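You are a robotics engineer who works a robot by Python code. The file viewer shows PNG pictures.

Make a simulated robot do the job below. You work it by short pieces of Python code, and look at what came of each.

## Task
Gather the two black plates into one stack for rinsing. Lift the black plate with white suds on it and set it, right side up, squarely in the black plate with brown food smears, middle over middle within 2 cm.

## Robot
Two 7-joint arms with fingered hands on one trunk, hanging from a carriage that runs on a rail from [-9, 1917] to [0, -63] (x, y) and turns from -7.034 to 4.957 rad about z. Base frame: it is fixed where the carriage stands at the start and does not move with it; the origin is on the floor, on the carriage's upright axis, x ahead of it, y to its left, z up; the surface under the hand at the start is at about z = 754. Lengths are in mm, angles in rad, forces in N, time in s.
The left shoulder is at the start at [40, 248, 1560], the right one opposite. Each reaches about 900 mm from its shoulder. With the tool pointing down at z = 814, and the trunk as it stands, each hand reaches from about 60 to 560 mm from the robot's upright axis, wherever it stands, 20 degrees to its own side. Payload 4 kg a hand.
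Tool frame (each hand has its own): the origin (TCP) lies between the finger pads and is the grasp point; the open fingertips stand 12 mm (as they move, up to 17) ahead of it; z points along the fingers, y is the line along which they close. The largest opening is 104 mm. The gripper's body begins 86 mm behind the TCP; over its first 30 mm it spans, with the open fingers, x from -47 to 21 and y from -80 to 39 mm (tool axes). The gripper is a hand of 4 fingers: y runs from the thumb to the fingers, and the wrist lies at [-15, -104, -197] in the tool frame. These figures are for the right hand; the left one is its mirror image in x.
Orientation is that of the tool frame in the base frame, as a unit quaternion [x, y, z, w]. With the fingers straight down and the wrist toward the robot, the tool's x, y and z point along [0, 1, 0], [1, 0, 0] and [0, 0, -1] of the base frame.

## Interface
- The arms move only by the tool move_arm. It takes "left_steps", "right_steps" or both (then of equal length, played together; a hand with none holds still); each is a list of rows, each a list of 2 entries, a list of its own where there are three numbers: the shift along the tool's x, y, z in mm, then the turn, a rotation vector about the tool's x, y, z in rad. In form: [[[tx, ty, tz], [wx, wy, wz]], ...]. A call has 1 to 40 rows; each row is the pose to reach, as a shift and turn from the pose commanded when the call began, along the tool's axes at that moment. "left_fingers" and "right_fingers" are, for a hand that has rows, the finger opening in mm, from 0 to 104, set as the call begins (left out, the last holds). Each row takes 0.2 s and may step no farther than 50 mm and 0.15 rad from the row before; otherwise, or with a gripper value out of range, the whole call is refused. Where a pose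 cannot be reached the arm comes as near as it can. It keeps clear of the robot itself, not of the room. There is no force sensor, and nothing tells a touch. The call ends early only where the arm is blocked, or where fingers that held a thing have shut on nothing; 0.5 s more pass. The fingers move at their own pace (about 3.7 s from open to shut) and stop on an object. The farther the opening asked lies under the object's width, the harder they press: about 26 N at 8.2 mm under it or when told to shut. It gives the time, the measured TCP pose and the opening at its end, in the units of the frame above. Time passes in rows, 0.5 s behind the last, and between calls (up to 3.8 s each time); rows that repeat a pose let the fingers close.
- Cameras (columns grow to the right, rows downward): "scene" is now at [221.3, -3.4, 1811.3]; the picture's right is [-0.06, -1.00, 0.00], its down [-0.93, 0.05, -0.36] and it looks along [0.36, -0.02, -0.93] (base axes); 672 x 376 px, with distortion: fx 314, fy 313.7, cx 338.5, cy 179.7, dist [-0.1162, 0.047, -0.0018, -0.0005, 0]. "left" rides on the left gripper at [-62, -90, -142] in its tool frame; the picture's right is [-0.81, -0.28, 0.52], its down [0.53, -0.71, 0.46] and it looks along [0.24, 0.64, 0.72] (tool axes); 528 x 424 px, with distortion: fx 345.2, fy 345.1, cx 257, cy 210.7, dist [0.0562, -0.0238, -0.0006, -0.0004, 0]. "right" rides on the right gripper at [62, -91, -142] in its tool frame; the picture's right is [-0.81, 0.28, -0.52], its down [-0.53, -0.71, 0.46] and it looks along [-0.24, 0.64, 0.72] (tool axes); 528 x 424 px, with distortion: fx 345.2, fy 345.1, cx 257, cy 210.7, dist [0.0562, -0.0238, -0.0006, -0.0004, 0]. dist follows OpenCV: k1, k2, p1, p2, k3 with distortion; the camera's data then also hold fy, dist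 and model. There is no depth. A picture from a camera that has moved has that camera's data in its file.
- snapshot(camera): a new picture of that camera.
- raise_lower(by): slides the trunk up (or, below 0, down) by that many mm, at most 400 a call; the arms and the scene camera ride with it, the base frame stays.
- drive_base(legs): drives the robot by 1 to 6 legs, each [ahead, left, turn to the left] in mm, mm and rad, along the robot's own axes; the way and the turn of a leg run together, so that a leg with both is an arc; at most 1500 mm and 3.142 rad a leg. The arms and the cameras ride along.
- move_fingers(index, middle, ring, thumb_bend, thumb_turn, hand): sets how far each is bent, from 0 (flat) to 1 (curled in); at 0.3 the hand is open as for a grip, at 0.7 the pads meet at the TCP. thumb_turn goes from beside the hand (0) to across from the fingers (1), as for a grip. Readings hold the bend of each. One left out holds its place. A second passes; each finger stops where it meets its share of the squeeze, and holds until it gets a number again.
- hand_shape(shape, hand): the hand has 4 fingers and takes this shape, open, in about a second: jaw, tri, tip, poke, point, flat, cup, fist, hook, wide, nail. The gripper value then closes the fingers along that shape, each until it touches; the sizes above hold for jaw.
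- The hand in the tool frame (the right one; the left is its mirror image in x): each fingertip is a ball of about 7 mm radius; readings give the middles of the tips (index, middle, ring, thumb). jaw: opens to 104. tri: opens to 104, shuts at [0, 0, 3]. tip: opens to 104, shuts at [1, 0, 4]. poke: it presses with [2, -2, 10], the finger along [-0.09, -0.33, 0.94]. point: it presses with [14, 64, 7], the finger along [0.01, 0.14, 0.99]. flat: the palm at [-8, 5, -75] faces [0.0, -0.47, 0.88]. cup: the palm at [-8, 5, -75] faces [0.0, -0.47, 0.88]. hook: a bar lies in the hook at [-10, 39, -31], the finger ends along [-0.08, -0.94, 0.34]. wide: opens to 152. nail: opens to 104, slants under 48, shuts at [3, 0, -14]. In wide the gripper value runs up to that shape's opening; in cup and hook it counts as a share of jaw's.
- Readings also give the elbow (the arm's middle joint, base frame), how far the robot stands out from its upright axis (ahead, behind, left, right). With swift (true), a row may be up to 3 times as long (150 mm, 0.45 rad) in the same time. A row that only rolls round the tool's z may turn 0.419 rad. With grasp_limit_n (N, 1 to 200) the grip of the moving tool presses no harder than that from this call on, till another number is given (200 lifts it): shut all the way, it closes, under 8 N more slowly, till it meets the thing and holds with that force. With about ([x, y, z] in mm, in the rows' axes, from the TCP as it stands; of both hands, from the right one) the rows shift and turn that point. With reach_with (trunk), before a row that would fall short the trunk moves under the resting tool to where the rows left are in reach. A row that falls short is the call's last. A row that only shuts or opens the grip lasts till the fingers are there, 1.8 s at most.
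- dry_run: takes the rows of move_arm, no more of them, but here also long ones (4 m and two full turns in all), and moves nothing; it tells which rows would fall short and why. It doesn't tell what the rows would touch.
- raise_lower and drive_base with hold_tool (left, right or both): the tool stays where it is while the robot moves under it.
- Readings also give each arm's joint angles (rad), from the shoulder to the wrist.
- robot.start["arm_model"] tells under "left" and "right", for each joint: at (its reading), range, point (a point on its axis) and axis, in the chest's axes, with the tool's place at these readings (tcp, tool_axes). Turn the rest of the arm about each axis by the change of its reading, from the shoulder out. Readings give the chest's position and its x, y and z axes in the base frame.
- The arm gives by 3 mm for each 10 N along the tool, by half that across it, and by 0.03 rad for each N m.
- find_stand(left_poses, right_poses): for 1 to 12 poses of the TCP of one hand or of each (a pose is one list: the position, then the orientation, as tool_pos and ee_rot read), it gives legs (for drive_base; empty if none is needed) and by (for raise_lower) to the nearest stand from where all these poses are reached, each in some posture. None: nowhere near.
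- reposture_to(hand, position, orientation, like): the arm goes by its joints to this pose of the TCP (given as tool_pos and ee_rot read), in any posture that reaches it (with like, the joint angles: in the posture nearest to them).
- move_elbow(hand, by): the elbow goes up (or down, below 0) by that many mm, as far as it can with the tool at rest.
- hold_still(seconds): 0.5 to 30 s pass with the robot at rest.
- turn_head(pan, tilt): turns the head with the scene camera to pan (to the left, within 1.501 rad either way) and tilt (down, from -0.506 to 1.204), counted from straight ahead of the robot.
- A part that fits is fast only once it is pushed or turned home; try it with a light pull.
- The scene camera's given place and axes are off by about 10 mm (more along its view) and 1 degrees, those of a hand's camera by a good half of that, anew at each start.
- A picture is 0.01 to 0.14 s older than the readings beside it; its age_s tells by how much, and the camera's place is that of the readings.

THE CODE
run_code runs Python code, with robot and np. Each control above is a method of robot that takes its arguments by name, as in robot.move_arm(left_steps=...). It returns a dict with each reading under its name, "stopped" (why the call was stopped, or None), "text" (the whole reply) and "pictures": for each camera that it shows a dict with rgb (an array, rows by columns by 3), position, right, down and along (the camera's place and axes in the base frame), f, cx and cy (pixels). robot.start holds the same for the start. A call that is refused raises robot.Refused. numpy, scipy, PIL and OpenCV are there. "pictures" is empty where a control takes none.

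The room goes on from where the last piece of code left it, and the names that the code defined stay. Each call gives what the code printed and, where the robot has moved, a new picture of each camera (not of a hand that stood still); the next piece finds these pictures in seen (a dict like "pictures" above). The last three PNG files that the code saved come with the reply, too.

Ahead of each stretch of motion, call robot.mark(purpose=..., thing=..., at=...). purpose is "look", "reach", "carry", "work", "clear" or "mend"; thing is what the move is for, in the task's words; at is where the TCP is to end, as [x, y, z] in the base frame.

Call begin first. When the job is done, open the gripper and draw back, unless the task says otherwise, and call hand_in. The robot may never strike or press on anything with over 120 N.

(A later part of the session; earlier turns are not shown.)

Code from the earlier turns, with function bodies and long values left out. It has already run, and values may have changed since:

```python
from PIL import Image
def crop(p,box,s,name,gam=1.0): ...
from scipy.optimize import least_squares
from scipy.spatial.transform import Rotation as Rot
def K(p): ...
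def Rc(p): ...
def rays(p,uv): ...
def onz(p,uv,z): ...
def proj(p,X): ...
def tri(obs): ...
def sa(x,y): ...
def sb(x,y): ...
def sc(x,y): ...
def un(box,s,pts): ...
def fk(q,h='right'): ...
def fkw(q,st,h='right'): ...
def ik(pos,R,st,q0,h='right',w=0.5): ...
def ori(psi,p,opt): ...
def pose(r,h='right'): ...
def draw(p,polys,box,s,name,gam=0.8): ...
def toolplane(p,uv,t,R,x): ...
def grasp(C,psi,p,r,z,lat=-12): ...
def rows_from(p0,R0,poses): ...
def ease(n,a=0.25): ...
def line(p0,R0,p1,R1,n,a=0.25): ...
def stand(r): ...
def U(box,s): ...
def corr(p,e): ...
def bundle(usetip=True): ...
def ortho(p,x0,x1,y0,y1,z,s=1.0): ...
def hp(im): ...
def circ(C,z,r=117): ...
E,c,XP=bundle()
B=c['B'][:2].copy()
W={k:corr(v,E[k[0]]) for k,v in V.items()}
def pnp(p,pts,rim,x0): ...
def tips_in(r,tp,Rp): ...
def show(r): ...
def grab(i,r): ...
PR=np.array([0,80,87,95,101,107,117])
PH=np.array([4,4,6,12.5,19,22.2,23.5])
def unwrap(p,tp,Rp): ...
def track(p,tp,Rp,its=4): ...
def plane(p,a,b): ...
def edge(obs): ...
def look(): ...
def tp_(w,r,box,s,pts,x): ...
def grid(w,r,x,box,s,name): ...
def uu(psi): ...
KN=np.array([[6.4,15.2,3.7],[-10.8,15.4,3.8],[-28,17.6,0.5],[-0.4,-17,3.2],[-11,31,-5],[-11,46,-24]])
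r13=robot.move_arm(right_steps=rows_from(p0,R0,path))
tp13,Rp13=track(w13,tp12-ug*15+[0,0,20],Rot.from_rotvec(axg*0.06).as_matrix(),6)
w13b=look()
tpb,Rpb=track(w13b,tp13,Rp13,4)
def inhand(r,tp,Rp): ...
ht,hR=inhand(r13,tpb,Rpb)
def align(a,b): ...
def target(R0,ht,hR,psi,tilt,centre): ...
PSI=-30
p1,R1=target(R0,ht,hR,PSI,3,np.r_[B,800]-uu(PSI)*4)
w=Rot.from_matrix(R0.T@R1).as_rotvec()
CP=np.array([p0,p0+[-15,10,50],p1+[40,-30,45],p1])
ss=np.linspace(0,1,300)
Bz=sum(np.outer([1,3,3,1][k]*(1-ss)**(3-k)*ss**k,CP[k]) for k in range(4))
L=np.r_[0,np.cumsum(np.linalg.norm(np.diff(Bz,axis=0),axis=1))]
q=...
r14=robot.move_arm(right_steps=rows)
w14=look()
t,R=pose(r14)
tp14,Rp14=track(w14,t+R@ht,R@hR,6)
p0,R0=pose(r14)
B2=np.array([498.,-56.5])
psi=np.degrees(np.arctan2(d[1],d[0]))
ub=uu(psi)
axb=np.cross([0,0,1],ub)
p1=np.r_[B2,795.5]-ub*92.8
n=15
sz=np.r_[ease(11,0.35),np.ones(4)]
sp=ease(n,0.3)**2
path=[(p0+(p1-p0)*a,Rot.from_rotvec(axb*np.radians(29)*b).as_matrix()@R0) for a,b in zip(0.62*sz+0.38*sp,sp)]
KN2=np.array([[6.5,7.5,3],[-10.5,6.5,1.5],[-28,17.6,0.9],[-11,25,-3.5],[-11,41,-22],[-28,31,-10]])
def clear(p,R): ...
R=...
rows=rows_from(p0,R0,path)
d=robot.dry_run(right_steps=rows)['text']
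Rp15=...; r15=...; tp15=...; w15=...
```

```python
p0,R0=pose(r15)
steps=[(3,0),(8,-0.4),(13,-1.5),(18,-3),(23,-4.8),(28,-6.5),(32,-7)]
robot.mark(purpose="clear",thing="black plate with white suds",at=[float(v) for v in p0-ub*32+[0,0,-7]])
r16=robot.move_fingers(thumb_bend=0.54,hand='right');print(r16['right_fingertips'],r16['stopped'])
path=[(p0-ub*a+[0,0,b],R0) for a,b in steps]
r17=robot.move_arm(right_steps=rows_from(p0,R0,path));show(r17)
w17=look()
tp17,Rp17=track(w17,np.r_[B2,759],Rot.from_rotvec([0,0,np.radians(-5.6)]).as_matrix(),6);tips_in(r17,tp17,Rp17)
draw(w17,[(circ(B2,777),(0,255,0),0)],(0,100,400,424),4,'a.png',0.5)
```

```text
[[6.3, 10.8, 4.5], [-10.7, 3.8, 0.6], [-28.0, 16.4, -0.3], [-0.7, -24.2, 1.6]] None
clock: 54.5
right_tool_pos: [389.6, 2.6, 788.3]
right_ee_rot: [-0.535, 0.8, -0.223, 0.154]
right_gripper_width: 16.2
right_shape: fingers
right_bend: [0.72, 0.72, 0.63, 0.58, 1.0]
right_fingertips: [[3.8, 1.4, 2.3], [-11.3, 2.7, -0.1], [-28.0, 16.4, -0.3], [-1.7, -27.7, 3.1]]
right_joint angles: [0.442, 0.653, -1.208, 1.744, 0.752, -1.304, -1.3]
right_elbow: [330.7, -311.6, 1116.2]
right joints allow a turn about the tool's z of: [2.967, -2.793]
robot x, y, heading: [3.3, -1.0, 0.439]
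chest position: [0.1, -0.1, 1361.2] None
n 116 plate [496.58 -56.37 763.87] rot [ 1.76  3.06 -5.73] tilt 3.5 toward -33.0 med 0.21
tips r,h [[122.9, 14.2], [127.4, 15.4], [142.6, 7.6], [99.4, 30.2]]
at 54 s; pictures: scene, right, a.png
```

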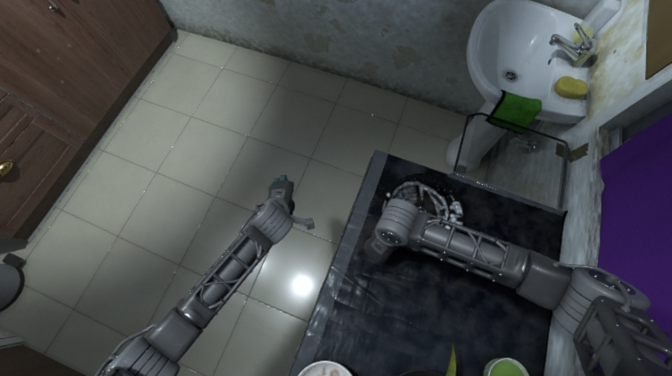

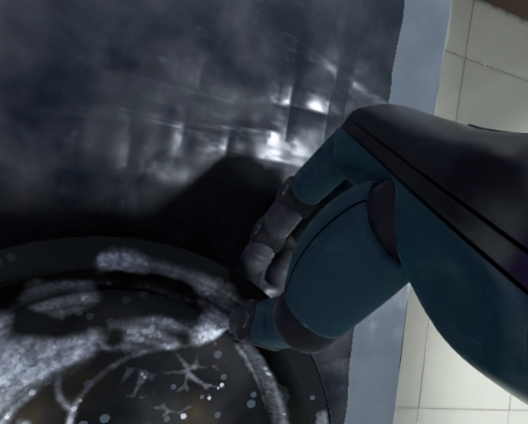

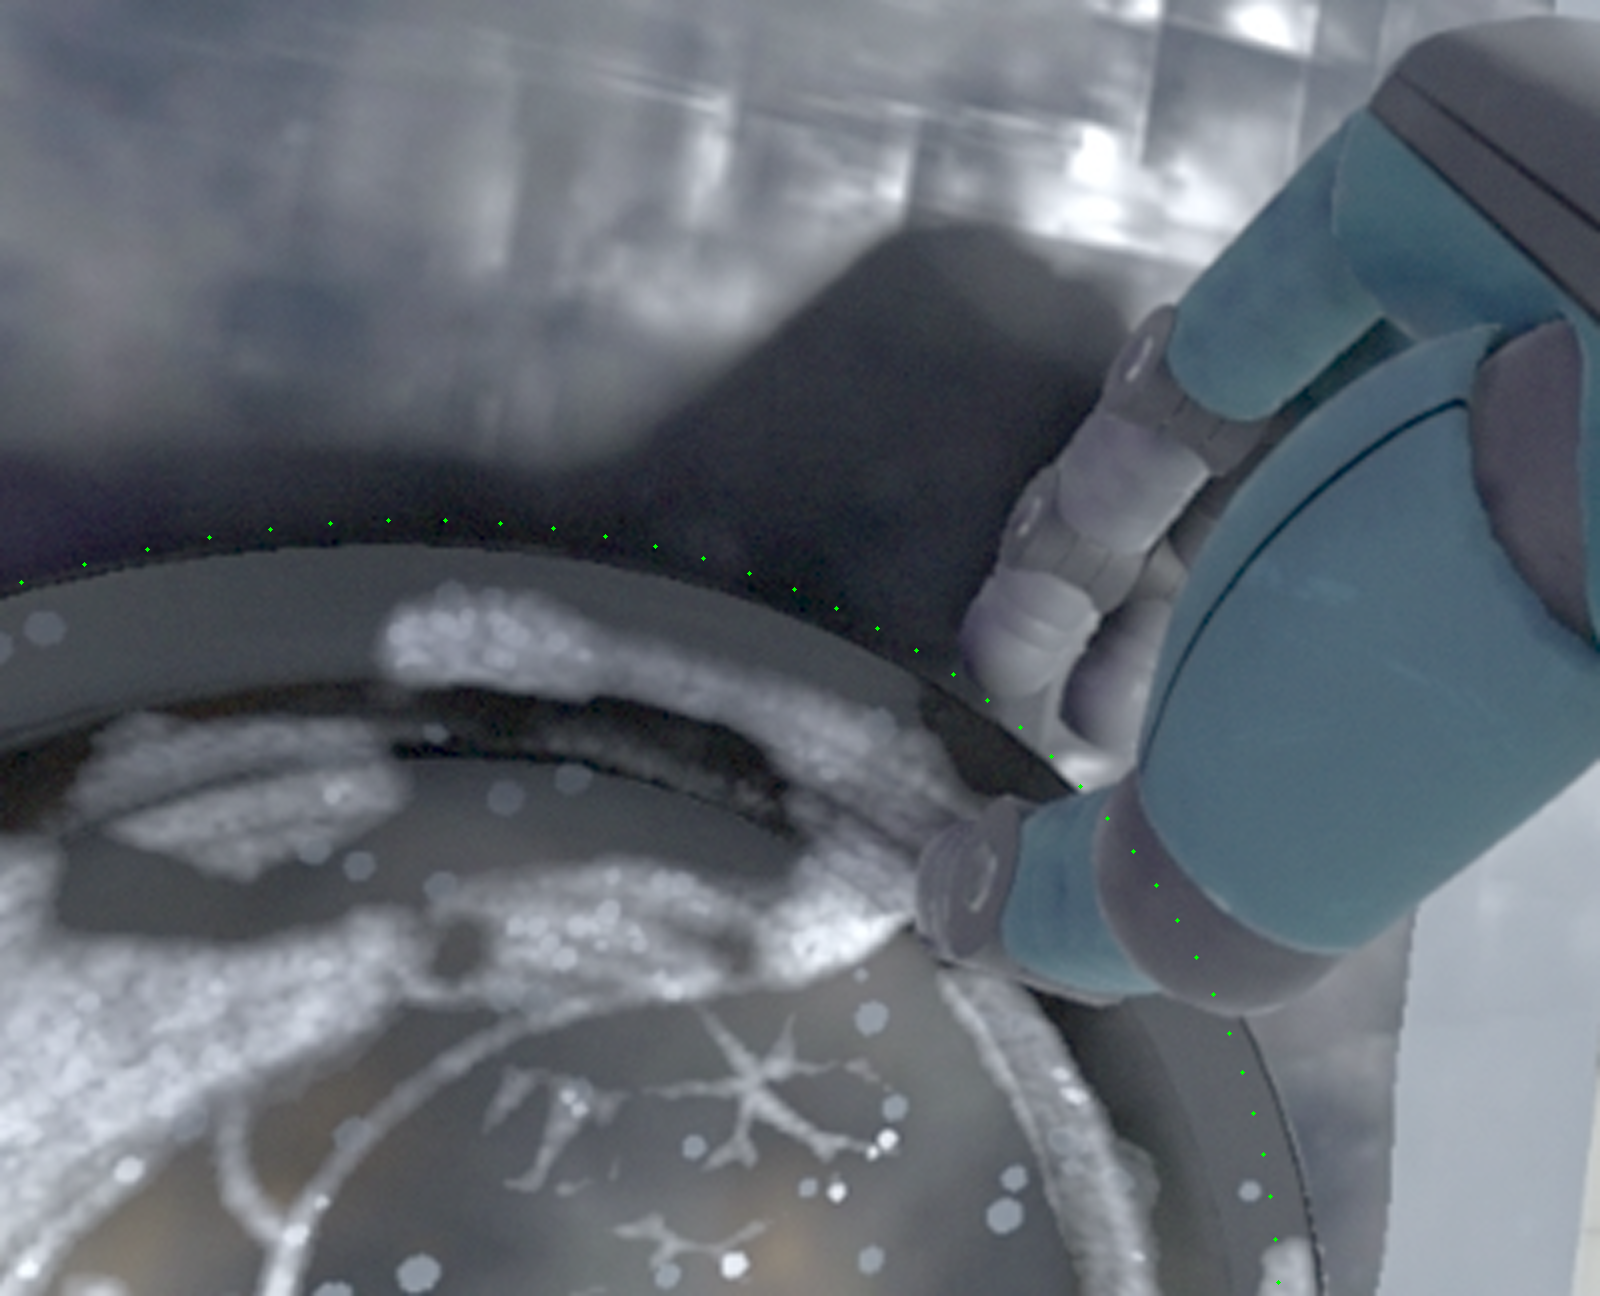

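```python
w17=look();tp17,Rp17=track(w17,tp17,Rp17,4)
s17=corr(robot.snapshot(camera='scene')['pictures']['scene'],E['s'])
crop(s17,(365,160,480,265),10,'a.png',0.5)
draw(W['s6'],[(circ(B2,777),(0,255,0),0)],(365,160,480,265),6,'b1.png',0.5)
draw(s17,[(circ(B2,777),(0,255,0),0),(circ([0,0],23)@Rp17.T+tp17,(255,0,0),0)],(365,160,480,265),6,'b2.png',0.5)
Image.fromarray(np.hstack([np.array(Image.open(n)) for n in ('b1.png','b2.png')])).save('b.png')
crop(s17,(365,160,480,265),10,'a.png',0.5)
t,R=pose(r17);X=np.array(r17['right_fingertips'])@R.T+t;print(X)
draw(w17,[(X,(255,255,0),7)],(170,200,330,360),7,'c.png',0.4)
g=U((0,100),4)
RA=116.8
print(pnp(w17,{'dot':g(735,1265),'w2':g(506,798),'w3':g(572,778),'w4':g(871,1018),'w5':g(458,950),'w8':g(360,865),'lip4':g(1250,1190)},[],np.r_[tp17,Rot.from_matrix(Rp17).as_rotvec()])[0])
```

```text
n 116 plate [496.58 -56.38 763.87] rot [ 1.74  3.06 -5.74] tilt 3.5 toward -32.0 med 0.21
[[388.17  -0.9  785.58]
 [391.72  13.96 787.06]
 [387.18  33.93 780.22]
 [413.57  -5.5  800.12]]
plate [498.41 -55.32 761.62] rot [ 4.42  3.26 -4.92] tilt 5.5 toward -56.0 rms 0.82
[498.41 -55.32 761.62]
at 54 s; pictures: b.png, a.png, c.png
```

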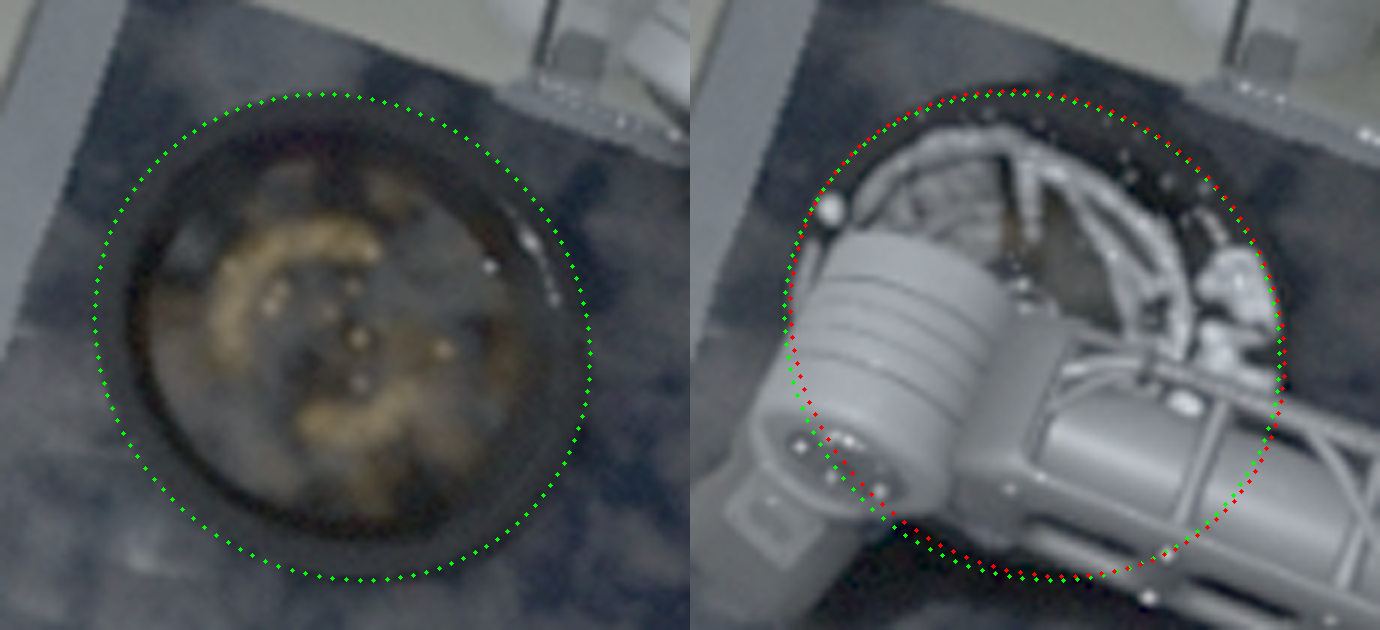

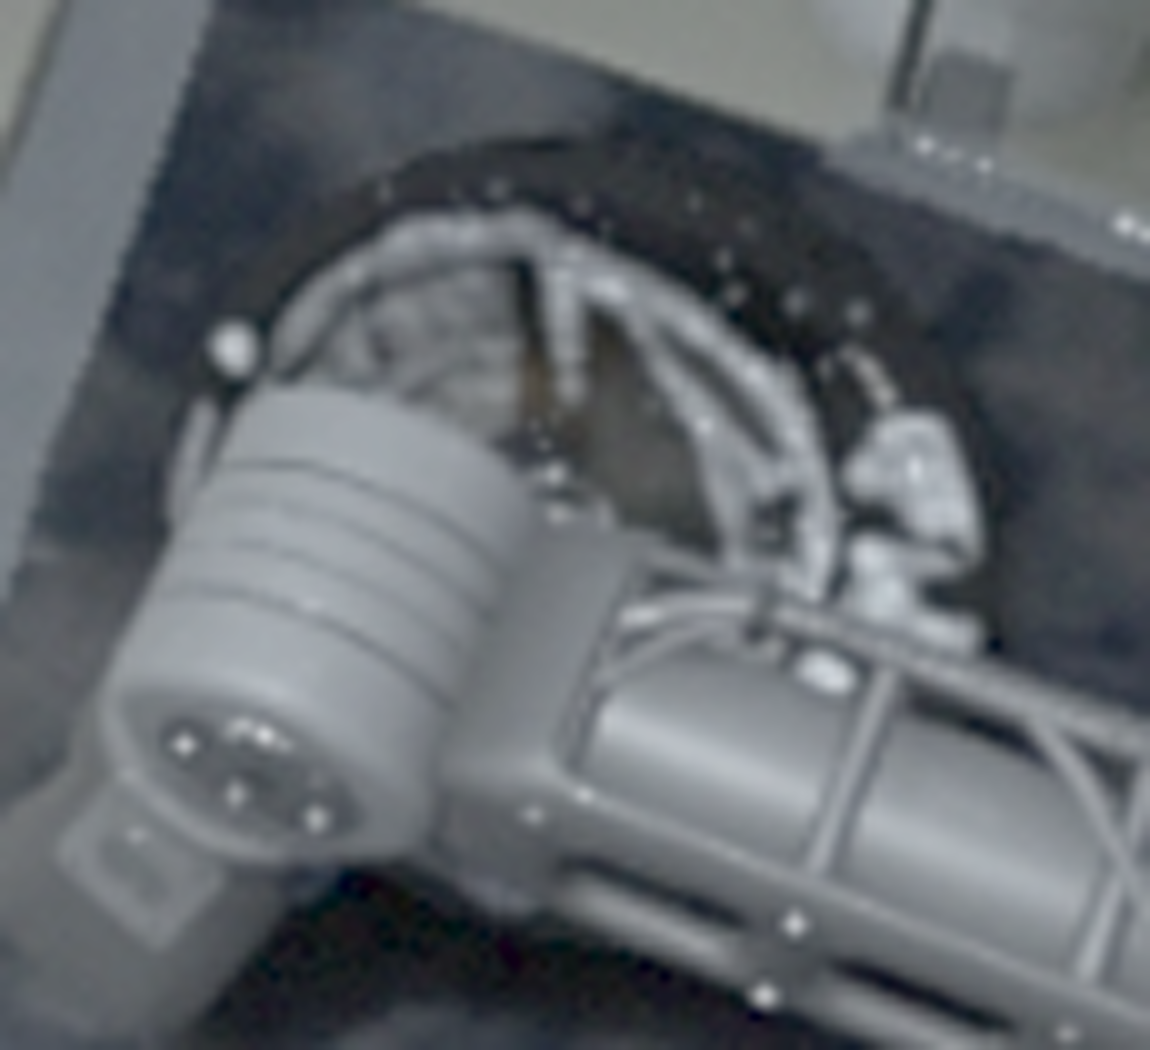

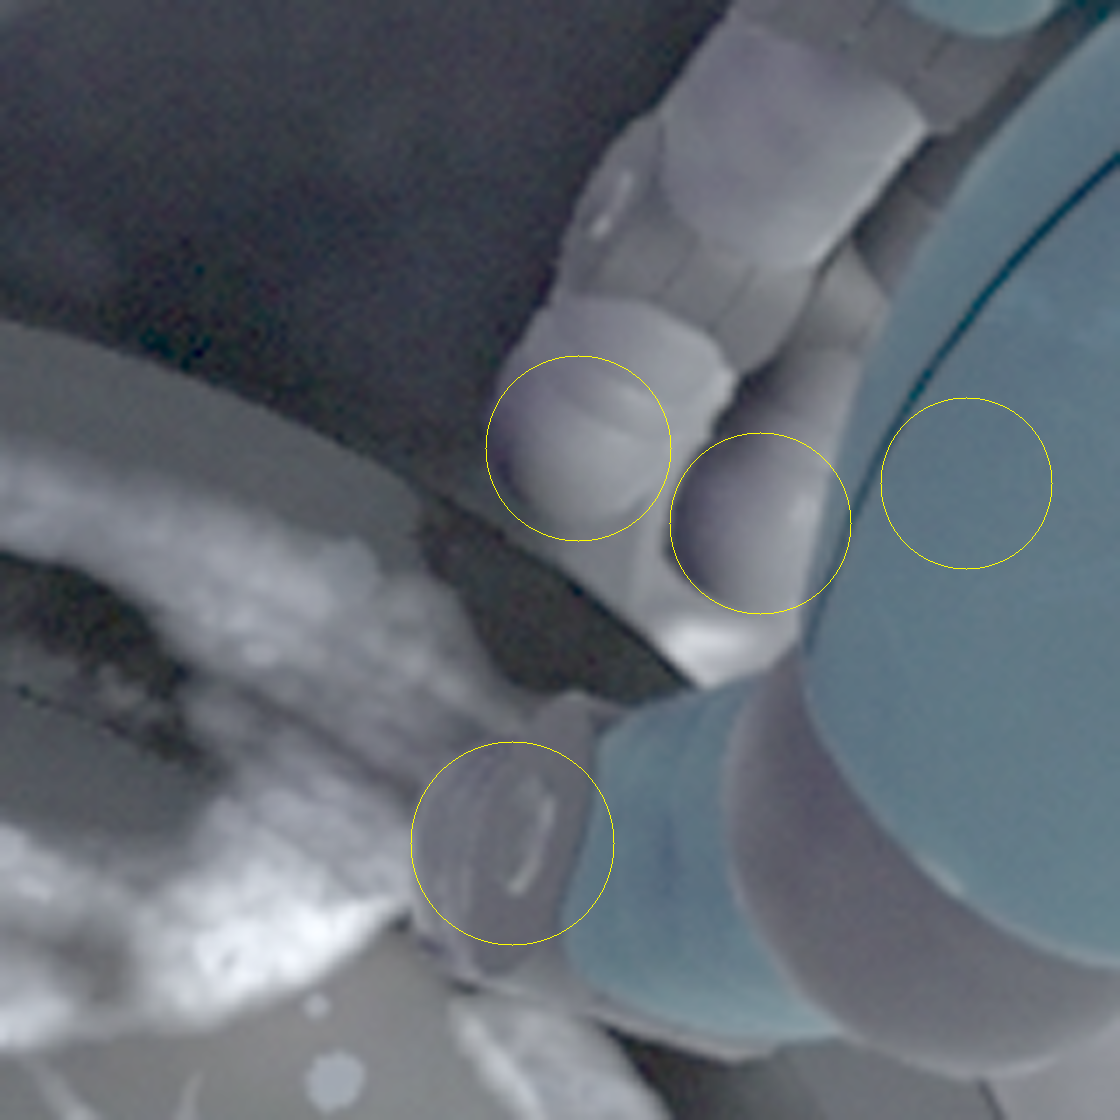

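```python
p0,R0=pose(r17);piv=X[0]
path=[]
for s in ease(9,0.3):
    Q=Rot.from_rotvec(axb*np.radians(24)*s).as_matrix()
    path.append((piv+Q@(p0-piv)+(ub*2.5+[0,0,-2.0])*s,Q@R0))
print(np.array(r17['right_fingertips'])@path[-1][1].T+path[-1][0])
rows=rows_from(p0,R0,path);d=robot.dry_run(right_steps=rows)['text'];print(d)
if d.startswith('every'):
    robot.mark(purpose="work",thing="black plate with white suds",at=[float(v) for v in path[-1][0]])
    r18=robot.move_arm(right_steps=rows);show(r18)
    w18=look()
    t,R=pose(r18);X=np.array(r18['right_fingertips'])@R.T+t;print(X,path[-1][0])
    draw(w18,[(circ(B2,777),(0,255,0),0)],(0,180,400,424),4,'a.png',0.45)
    try:
        tp18,Rp18=track(w18,np.r_[500,-58,758.5],Rot.from_rotvec([0,0,np.radians(-5.7)]).as_matrix(),5);tips_in(r18,tp18,Rp18)
    except Exception as ex: print(ex)
```

```text
[[390.35  -2.11 783.58]
 [394.74  12.27 786.61]
 [388.8   33.03 785.93]
 [419.07  -8.57 786.93]]
every row is in reach
right fingertips at the last pose, as now bent (base frame): [[389.0, -2.0, 784.0], [394.0, 13.0, 786.0], [389.0, 34.0, 786.0], [419.0, -7.0, 787.0]]
clock: 56.8
right_tool_pos: [392.5, 1.4, 786.7]
right_ee_rot: [-0.548, 0.834, -0.039, 0.058]
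right_gripper_width: 17.0
right_shape: fingers
right_bend: [0.72, 0.72, 0.63, 0.58, 1.0]
right_fingertips: [[3.8, 1.4, 2.3], [-11.3, 2.7, -0.1], [-28.0, 16.4, -0.3], [-0.2, -29.1, 5.3]]
right_joint angles: [0.433, 0.705, -1.07, 1.576, 1.306, -1.223, -1.71]
right_elbow: [333.9, -327.0, 1123.5]
right joints allow a turn about the tool's z of: [2.443, -2.618]
robot x, y, heading: [3.3, -1.0, 0.439]
chest position: [0.3, -0.2, 1361.5] None
[[390.05  -1.54 784.04]
 [394.47  12.84 787.06]
 [388.56  33.61 786.4 ]
 [419.77  -9.97 785.2 ]] [392.79   0.83 786.25]
n 67 plate [499.15 -56.58 760.55] rot [-3.8   2.38 -4.38] tilt 4.5 toward 56.0 med 0.5
tips r,h [[122.4, 22.2], [125.6, 26.3], [142.5, 26.7], [92.2, 24.1]]
at 57 s; pictures: scene, right, a.png
```

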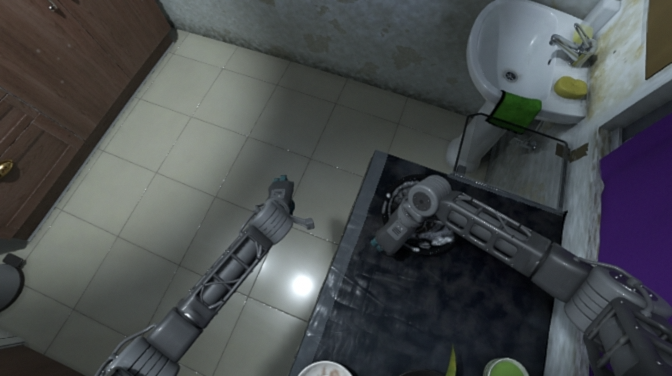

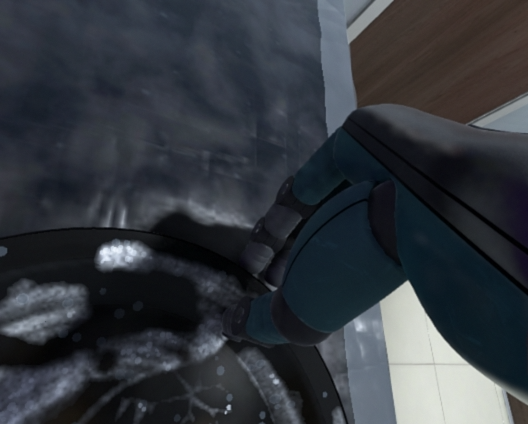

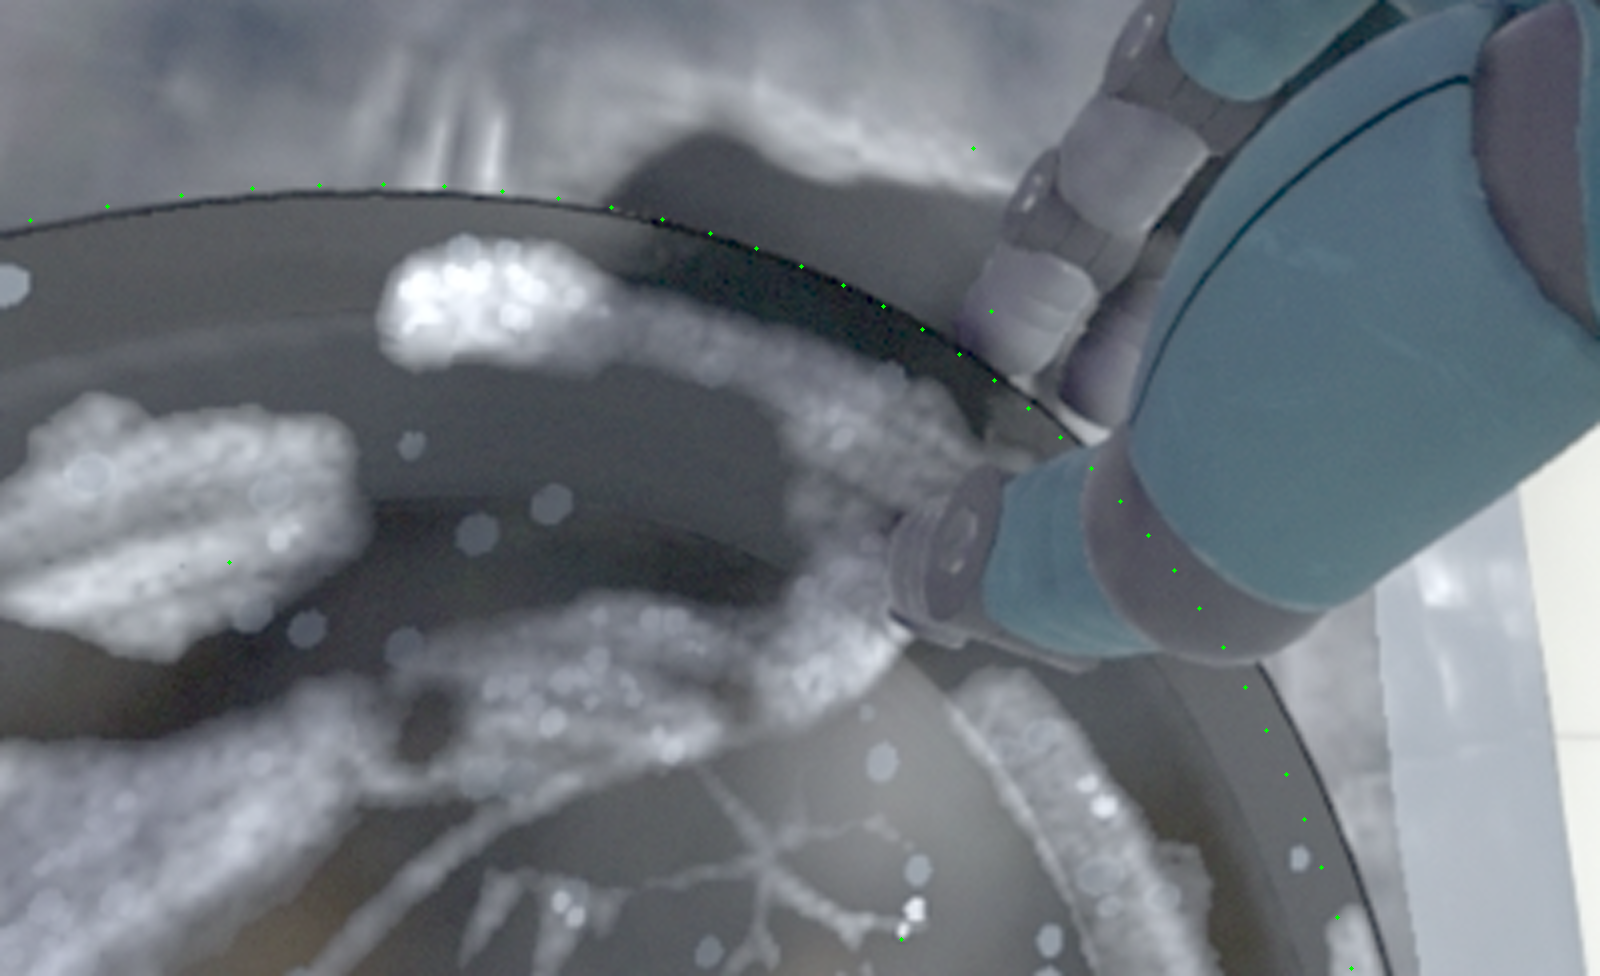

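```python
g14=un((0,100),4,[(1017,885),(1026,863),(1133,935),(680,573),(736,566),(567,608),(851,859),(748,805),(1334,1020),(267,431)])
g15=un((0,100),4,[(1005,962),(1012,932),(1126,1006),(650,617),(712,600),(512,677),(824,961),(706,905),(1360,1015),(237,418)])
g17=un((0,100),4,[(887,1139),(894,1107),(1014,1178),(506,798),(572,778),(360,865),(694,1147),(570,1097),(1250,1190),(45,628)])
g18=un((0,180),4,[(915,909),(918,869),(1049,940),(477,533),(551,503),(306,629),(709,951),(561,902),(1299,859),(5,286)])
hs=np.array([4,4,4,4.3,5.5,4,4,4,22.4,22.6])
def inplate(w,uv,tp,Rp,h):
    d=rays(w,uv)@Rp;o=(w['position']-tp)@Rp;return o+d*((h-o[2])/d[:,2])[:,None]
Mx=inplate(w14,g14,tp14,Rp14,hs)
print((inplate(w15,g15,tp15,Rp15,hs)-Mx)[:,:2].T)
for w_,g_ in ((w15,g15),(w17,g17),(w18,g18)):
    r=least_squares(lambda x:(proj(w_,Mx@Rot.from_rotvec(x[3:]).as_matrix().T+x[:3])-g_).ravel(),[499,-57,760,0,0,-0.1],x_scale='jac')
    Rp=Rot.from_rotvec(r.x[3:]).as_matrix()
    print(r.x[:3],np.degrees(r.x[3:]),'tilt',np.degrees(np.arccos(Rp[2,2])).round(1),'rms',np.std(r.fun).round(2),'near lip z',(r.x[:3]+Rp@np.r_[-ub[:2]*110,22.5])[2].round(1))
```

```text
[[-0.07  0.07  0.02 -0.09  0.11  0.33  0.16 -0.04  0.25 -0.05]
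 [ 0.23 -0.01  0.27 -0.01 -0.36 -0.25  0.2  -0.25  0.33 -0.47]]
[499.25 -57.69 770.29] [ 3.1   4.81 -5.59] tilt 5.7 rms 0.26 near lip z 803.6
[496.37 -56.03 764.42] [ 2.28  3.39 -5.34] tilt 4.1 rms 0.17 near lip z 794.7
[499.34 -56.49 760.34] [ 1.01  1.61 -4.56] tilt 1.9 rms 0.33 near lip z 786.5
at 57 s; pictures: none, as the robot has not moved
```

```python
p0,R0=pose(r18)
p1=np.array([380,8,915.]);R1=ori(-30,36,2);w=Rot.from_matrix(R0.T@R1).as_rotvec()
path=[(np.r_[p0[:2]+(p1-p0)[:2]*s*s,p0[2]+(p1-p0)[2]*s],R0@Rot.from_rotvec(w*s).as_matrix()) for s in ease(14,0.25)]
rows=rows_from(p0,R0,path);d=robot.dry_run(right_steps=rows)['text'];print(d)
if d.startswith('every'):
    robot.mark(purpose="clear",thing="black plate with white suds",at=[float(v) for v in p1])
    r19=robot.move_arm(right_steps=rows,right_fingers=104);show(r19)
    w19=look()
    tp19,Rp19=track(w19,np.r_[499.3,-56.5,760],Rot.from_rotvec(np.radians([0.7,1.2,-4.6])).as_matrix(),6)
    draw(w19,[(circ(B,777),(0,255,0),0)],(40,180,360,424),5,'a.png',0.5)
```

```text
every row is in reach
right fingertips at the last pose, as now bent (base frame): [[378.0, 5.0, 912.0], [384.0, 19.0, 912.0], [386.0, 38.0, 901.0], [397.0, -2.0, 936.0]]
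clock: 60.1
right_tool_pos: [379.2, 9.2, 914.4]
right_ee_rot: [-0.447, 0.772, -0.394, 0.224]
right_gripper_width: 95.9
right_shape: jaw
right_bend: [0.31, 0.3, 0.3, 0.34, 0.97]
right_fingertips: [[6.0, 58.6, 2.7], [-11.1, 58.7, 3.9], [-27.1, 59.4, -0.4], [0.3, -60.0, 0.4]]
right_joint angles: [0.579, 0.579, -1.323, 2.044, 0.48, -1.812, -0.876]
right_elbow: [355.1, -273.5, 1124.9]
right joints allow a turn about the tool's z of: [3.665, -2.094]
robot x, y, heading: [3.3, -1.0, 0.439]
chest position: [0.1, 0.1, 1361.5] None
n 497 plate [498.58 -57.32 759.78] rot [ 0.25  0.43 -4.15] tilt 0.5 toward -32.0 med 0.11
at 61 s; pictures: scene, right, a.png
```

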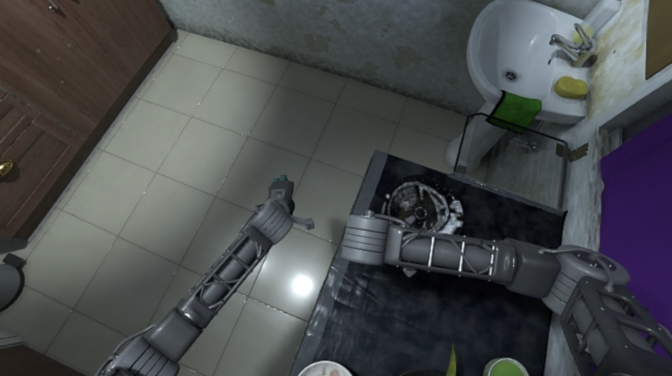

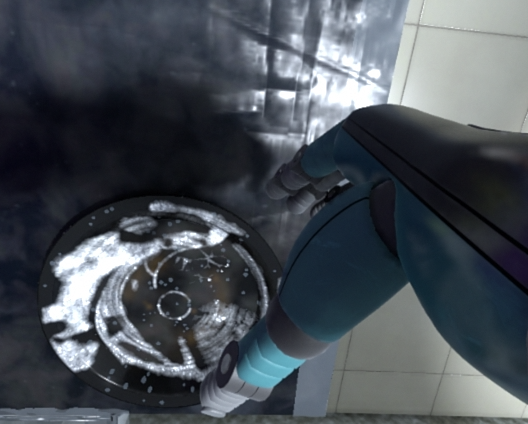

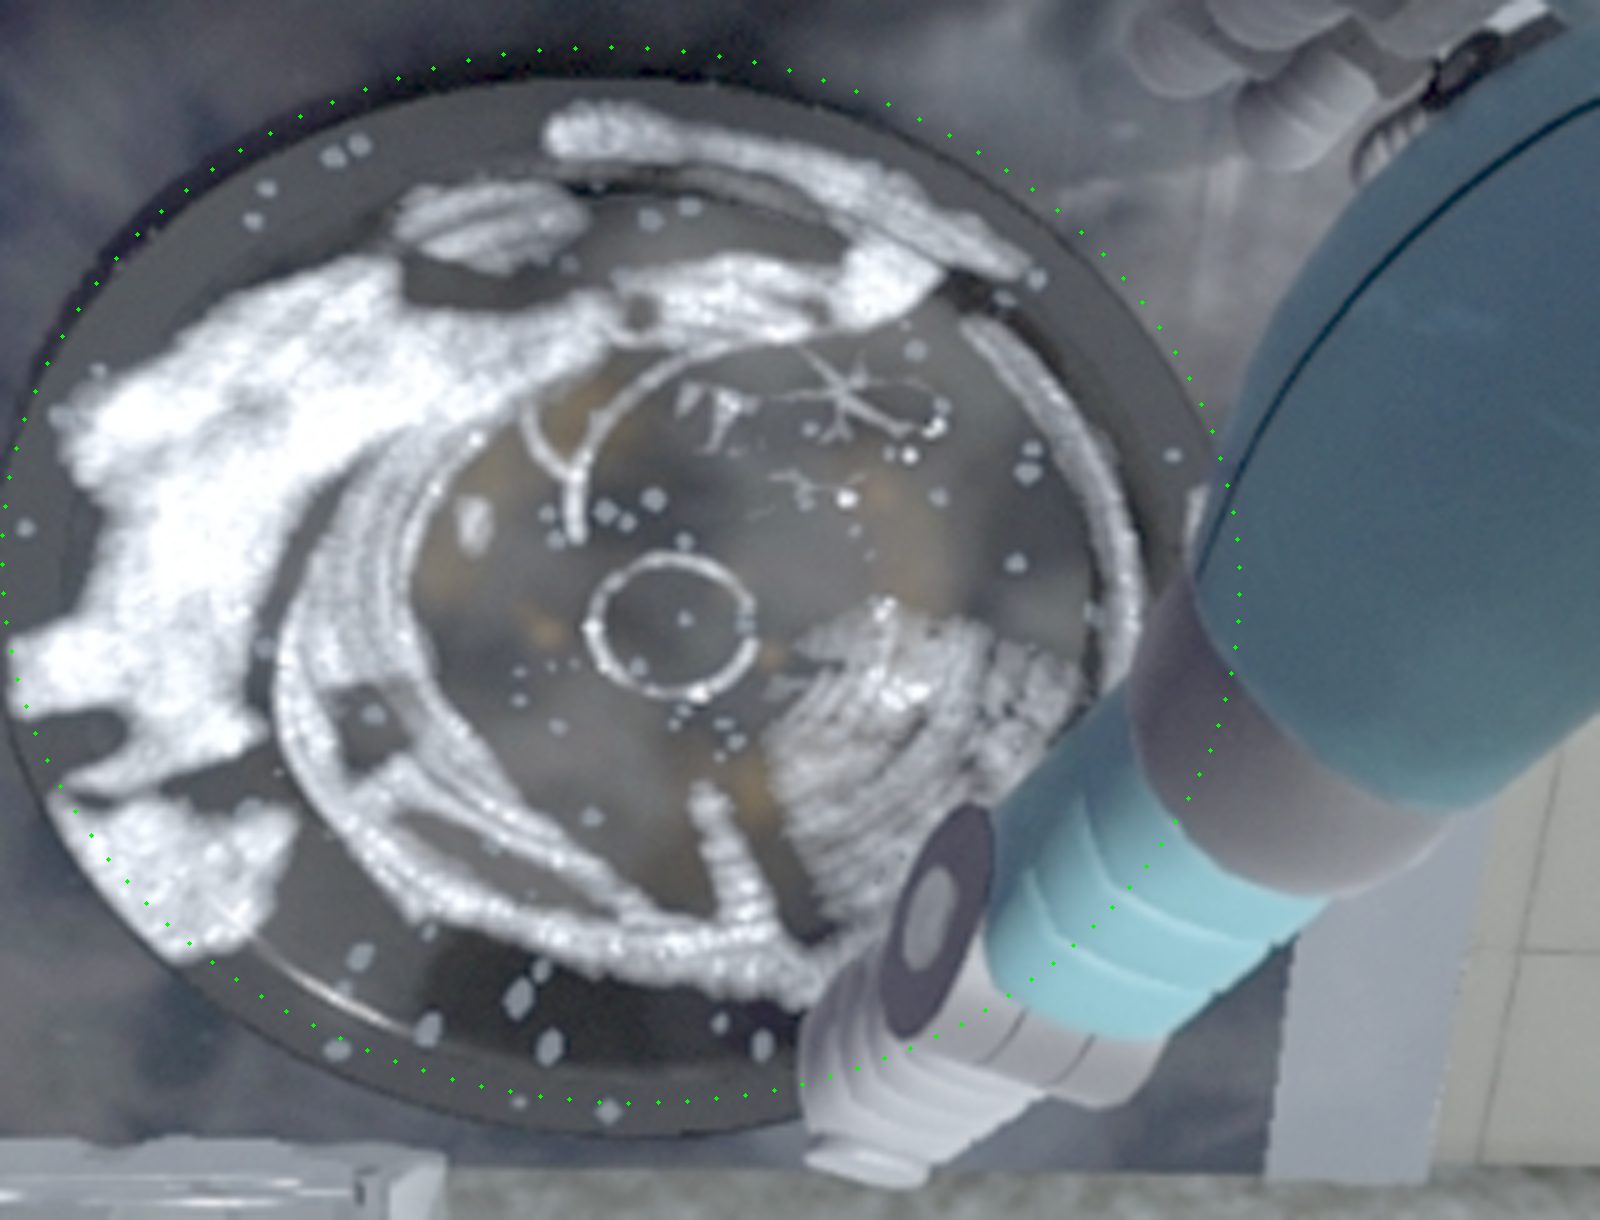

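Request:
hand_in()

```text
Handed in.
```

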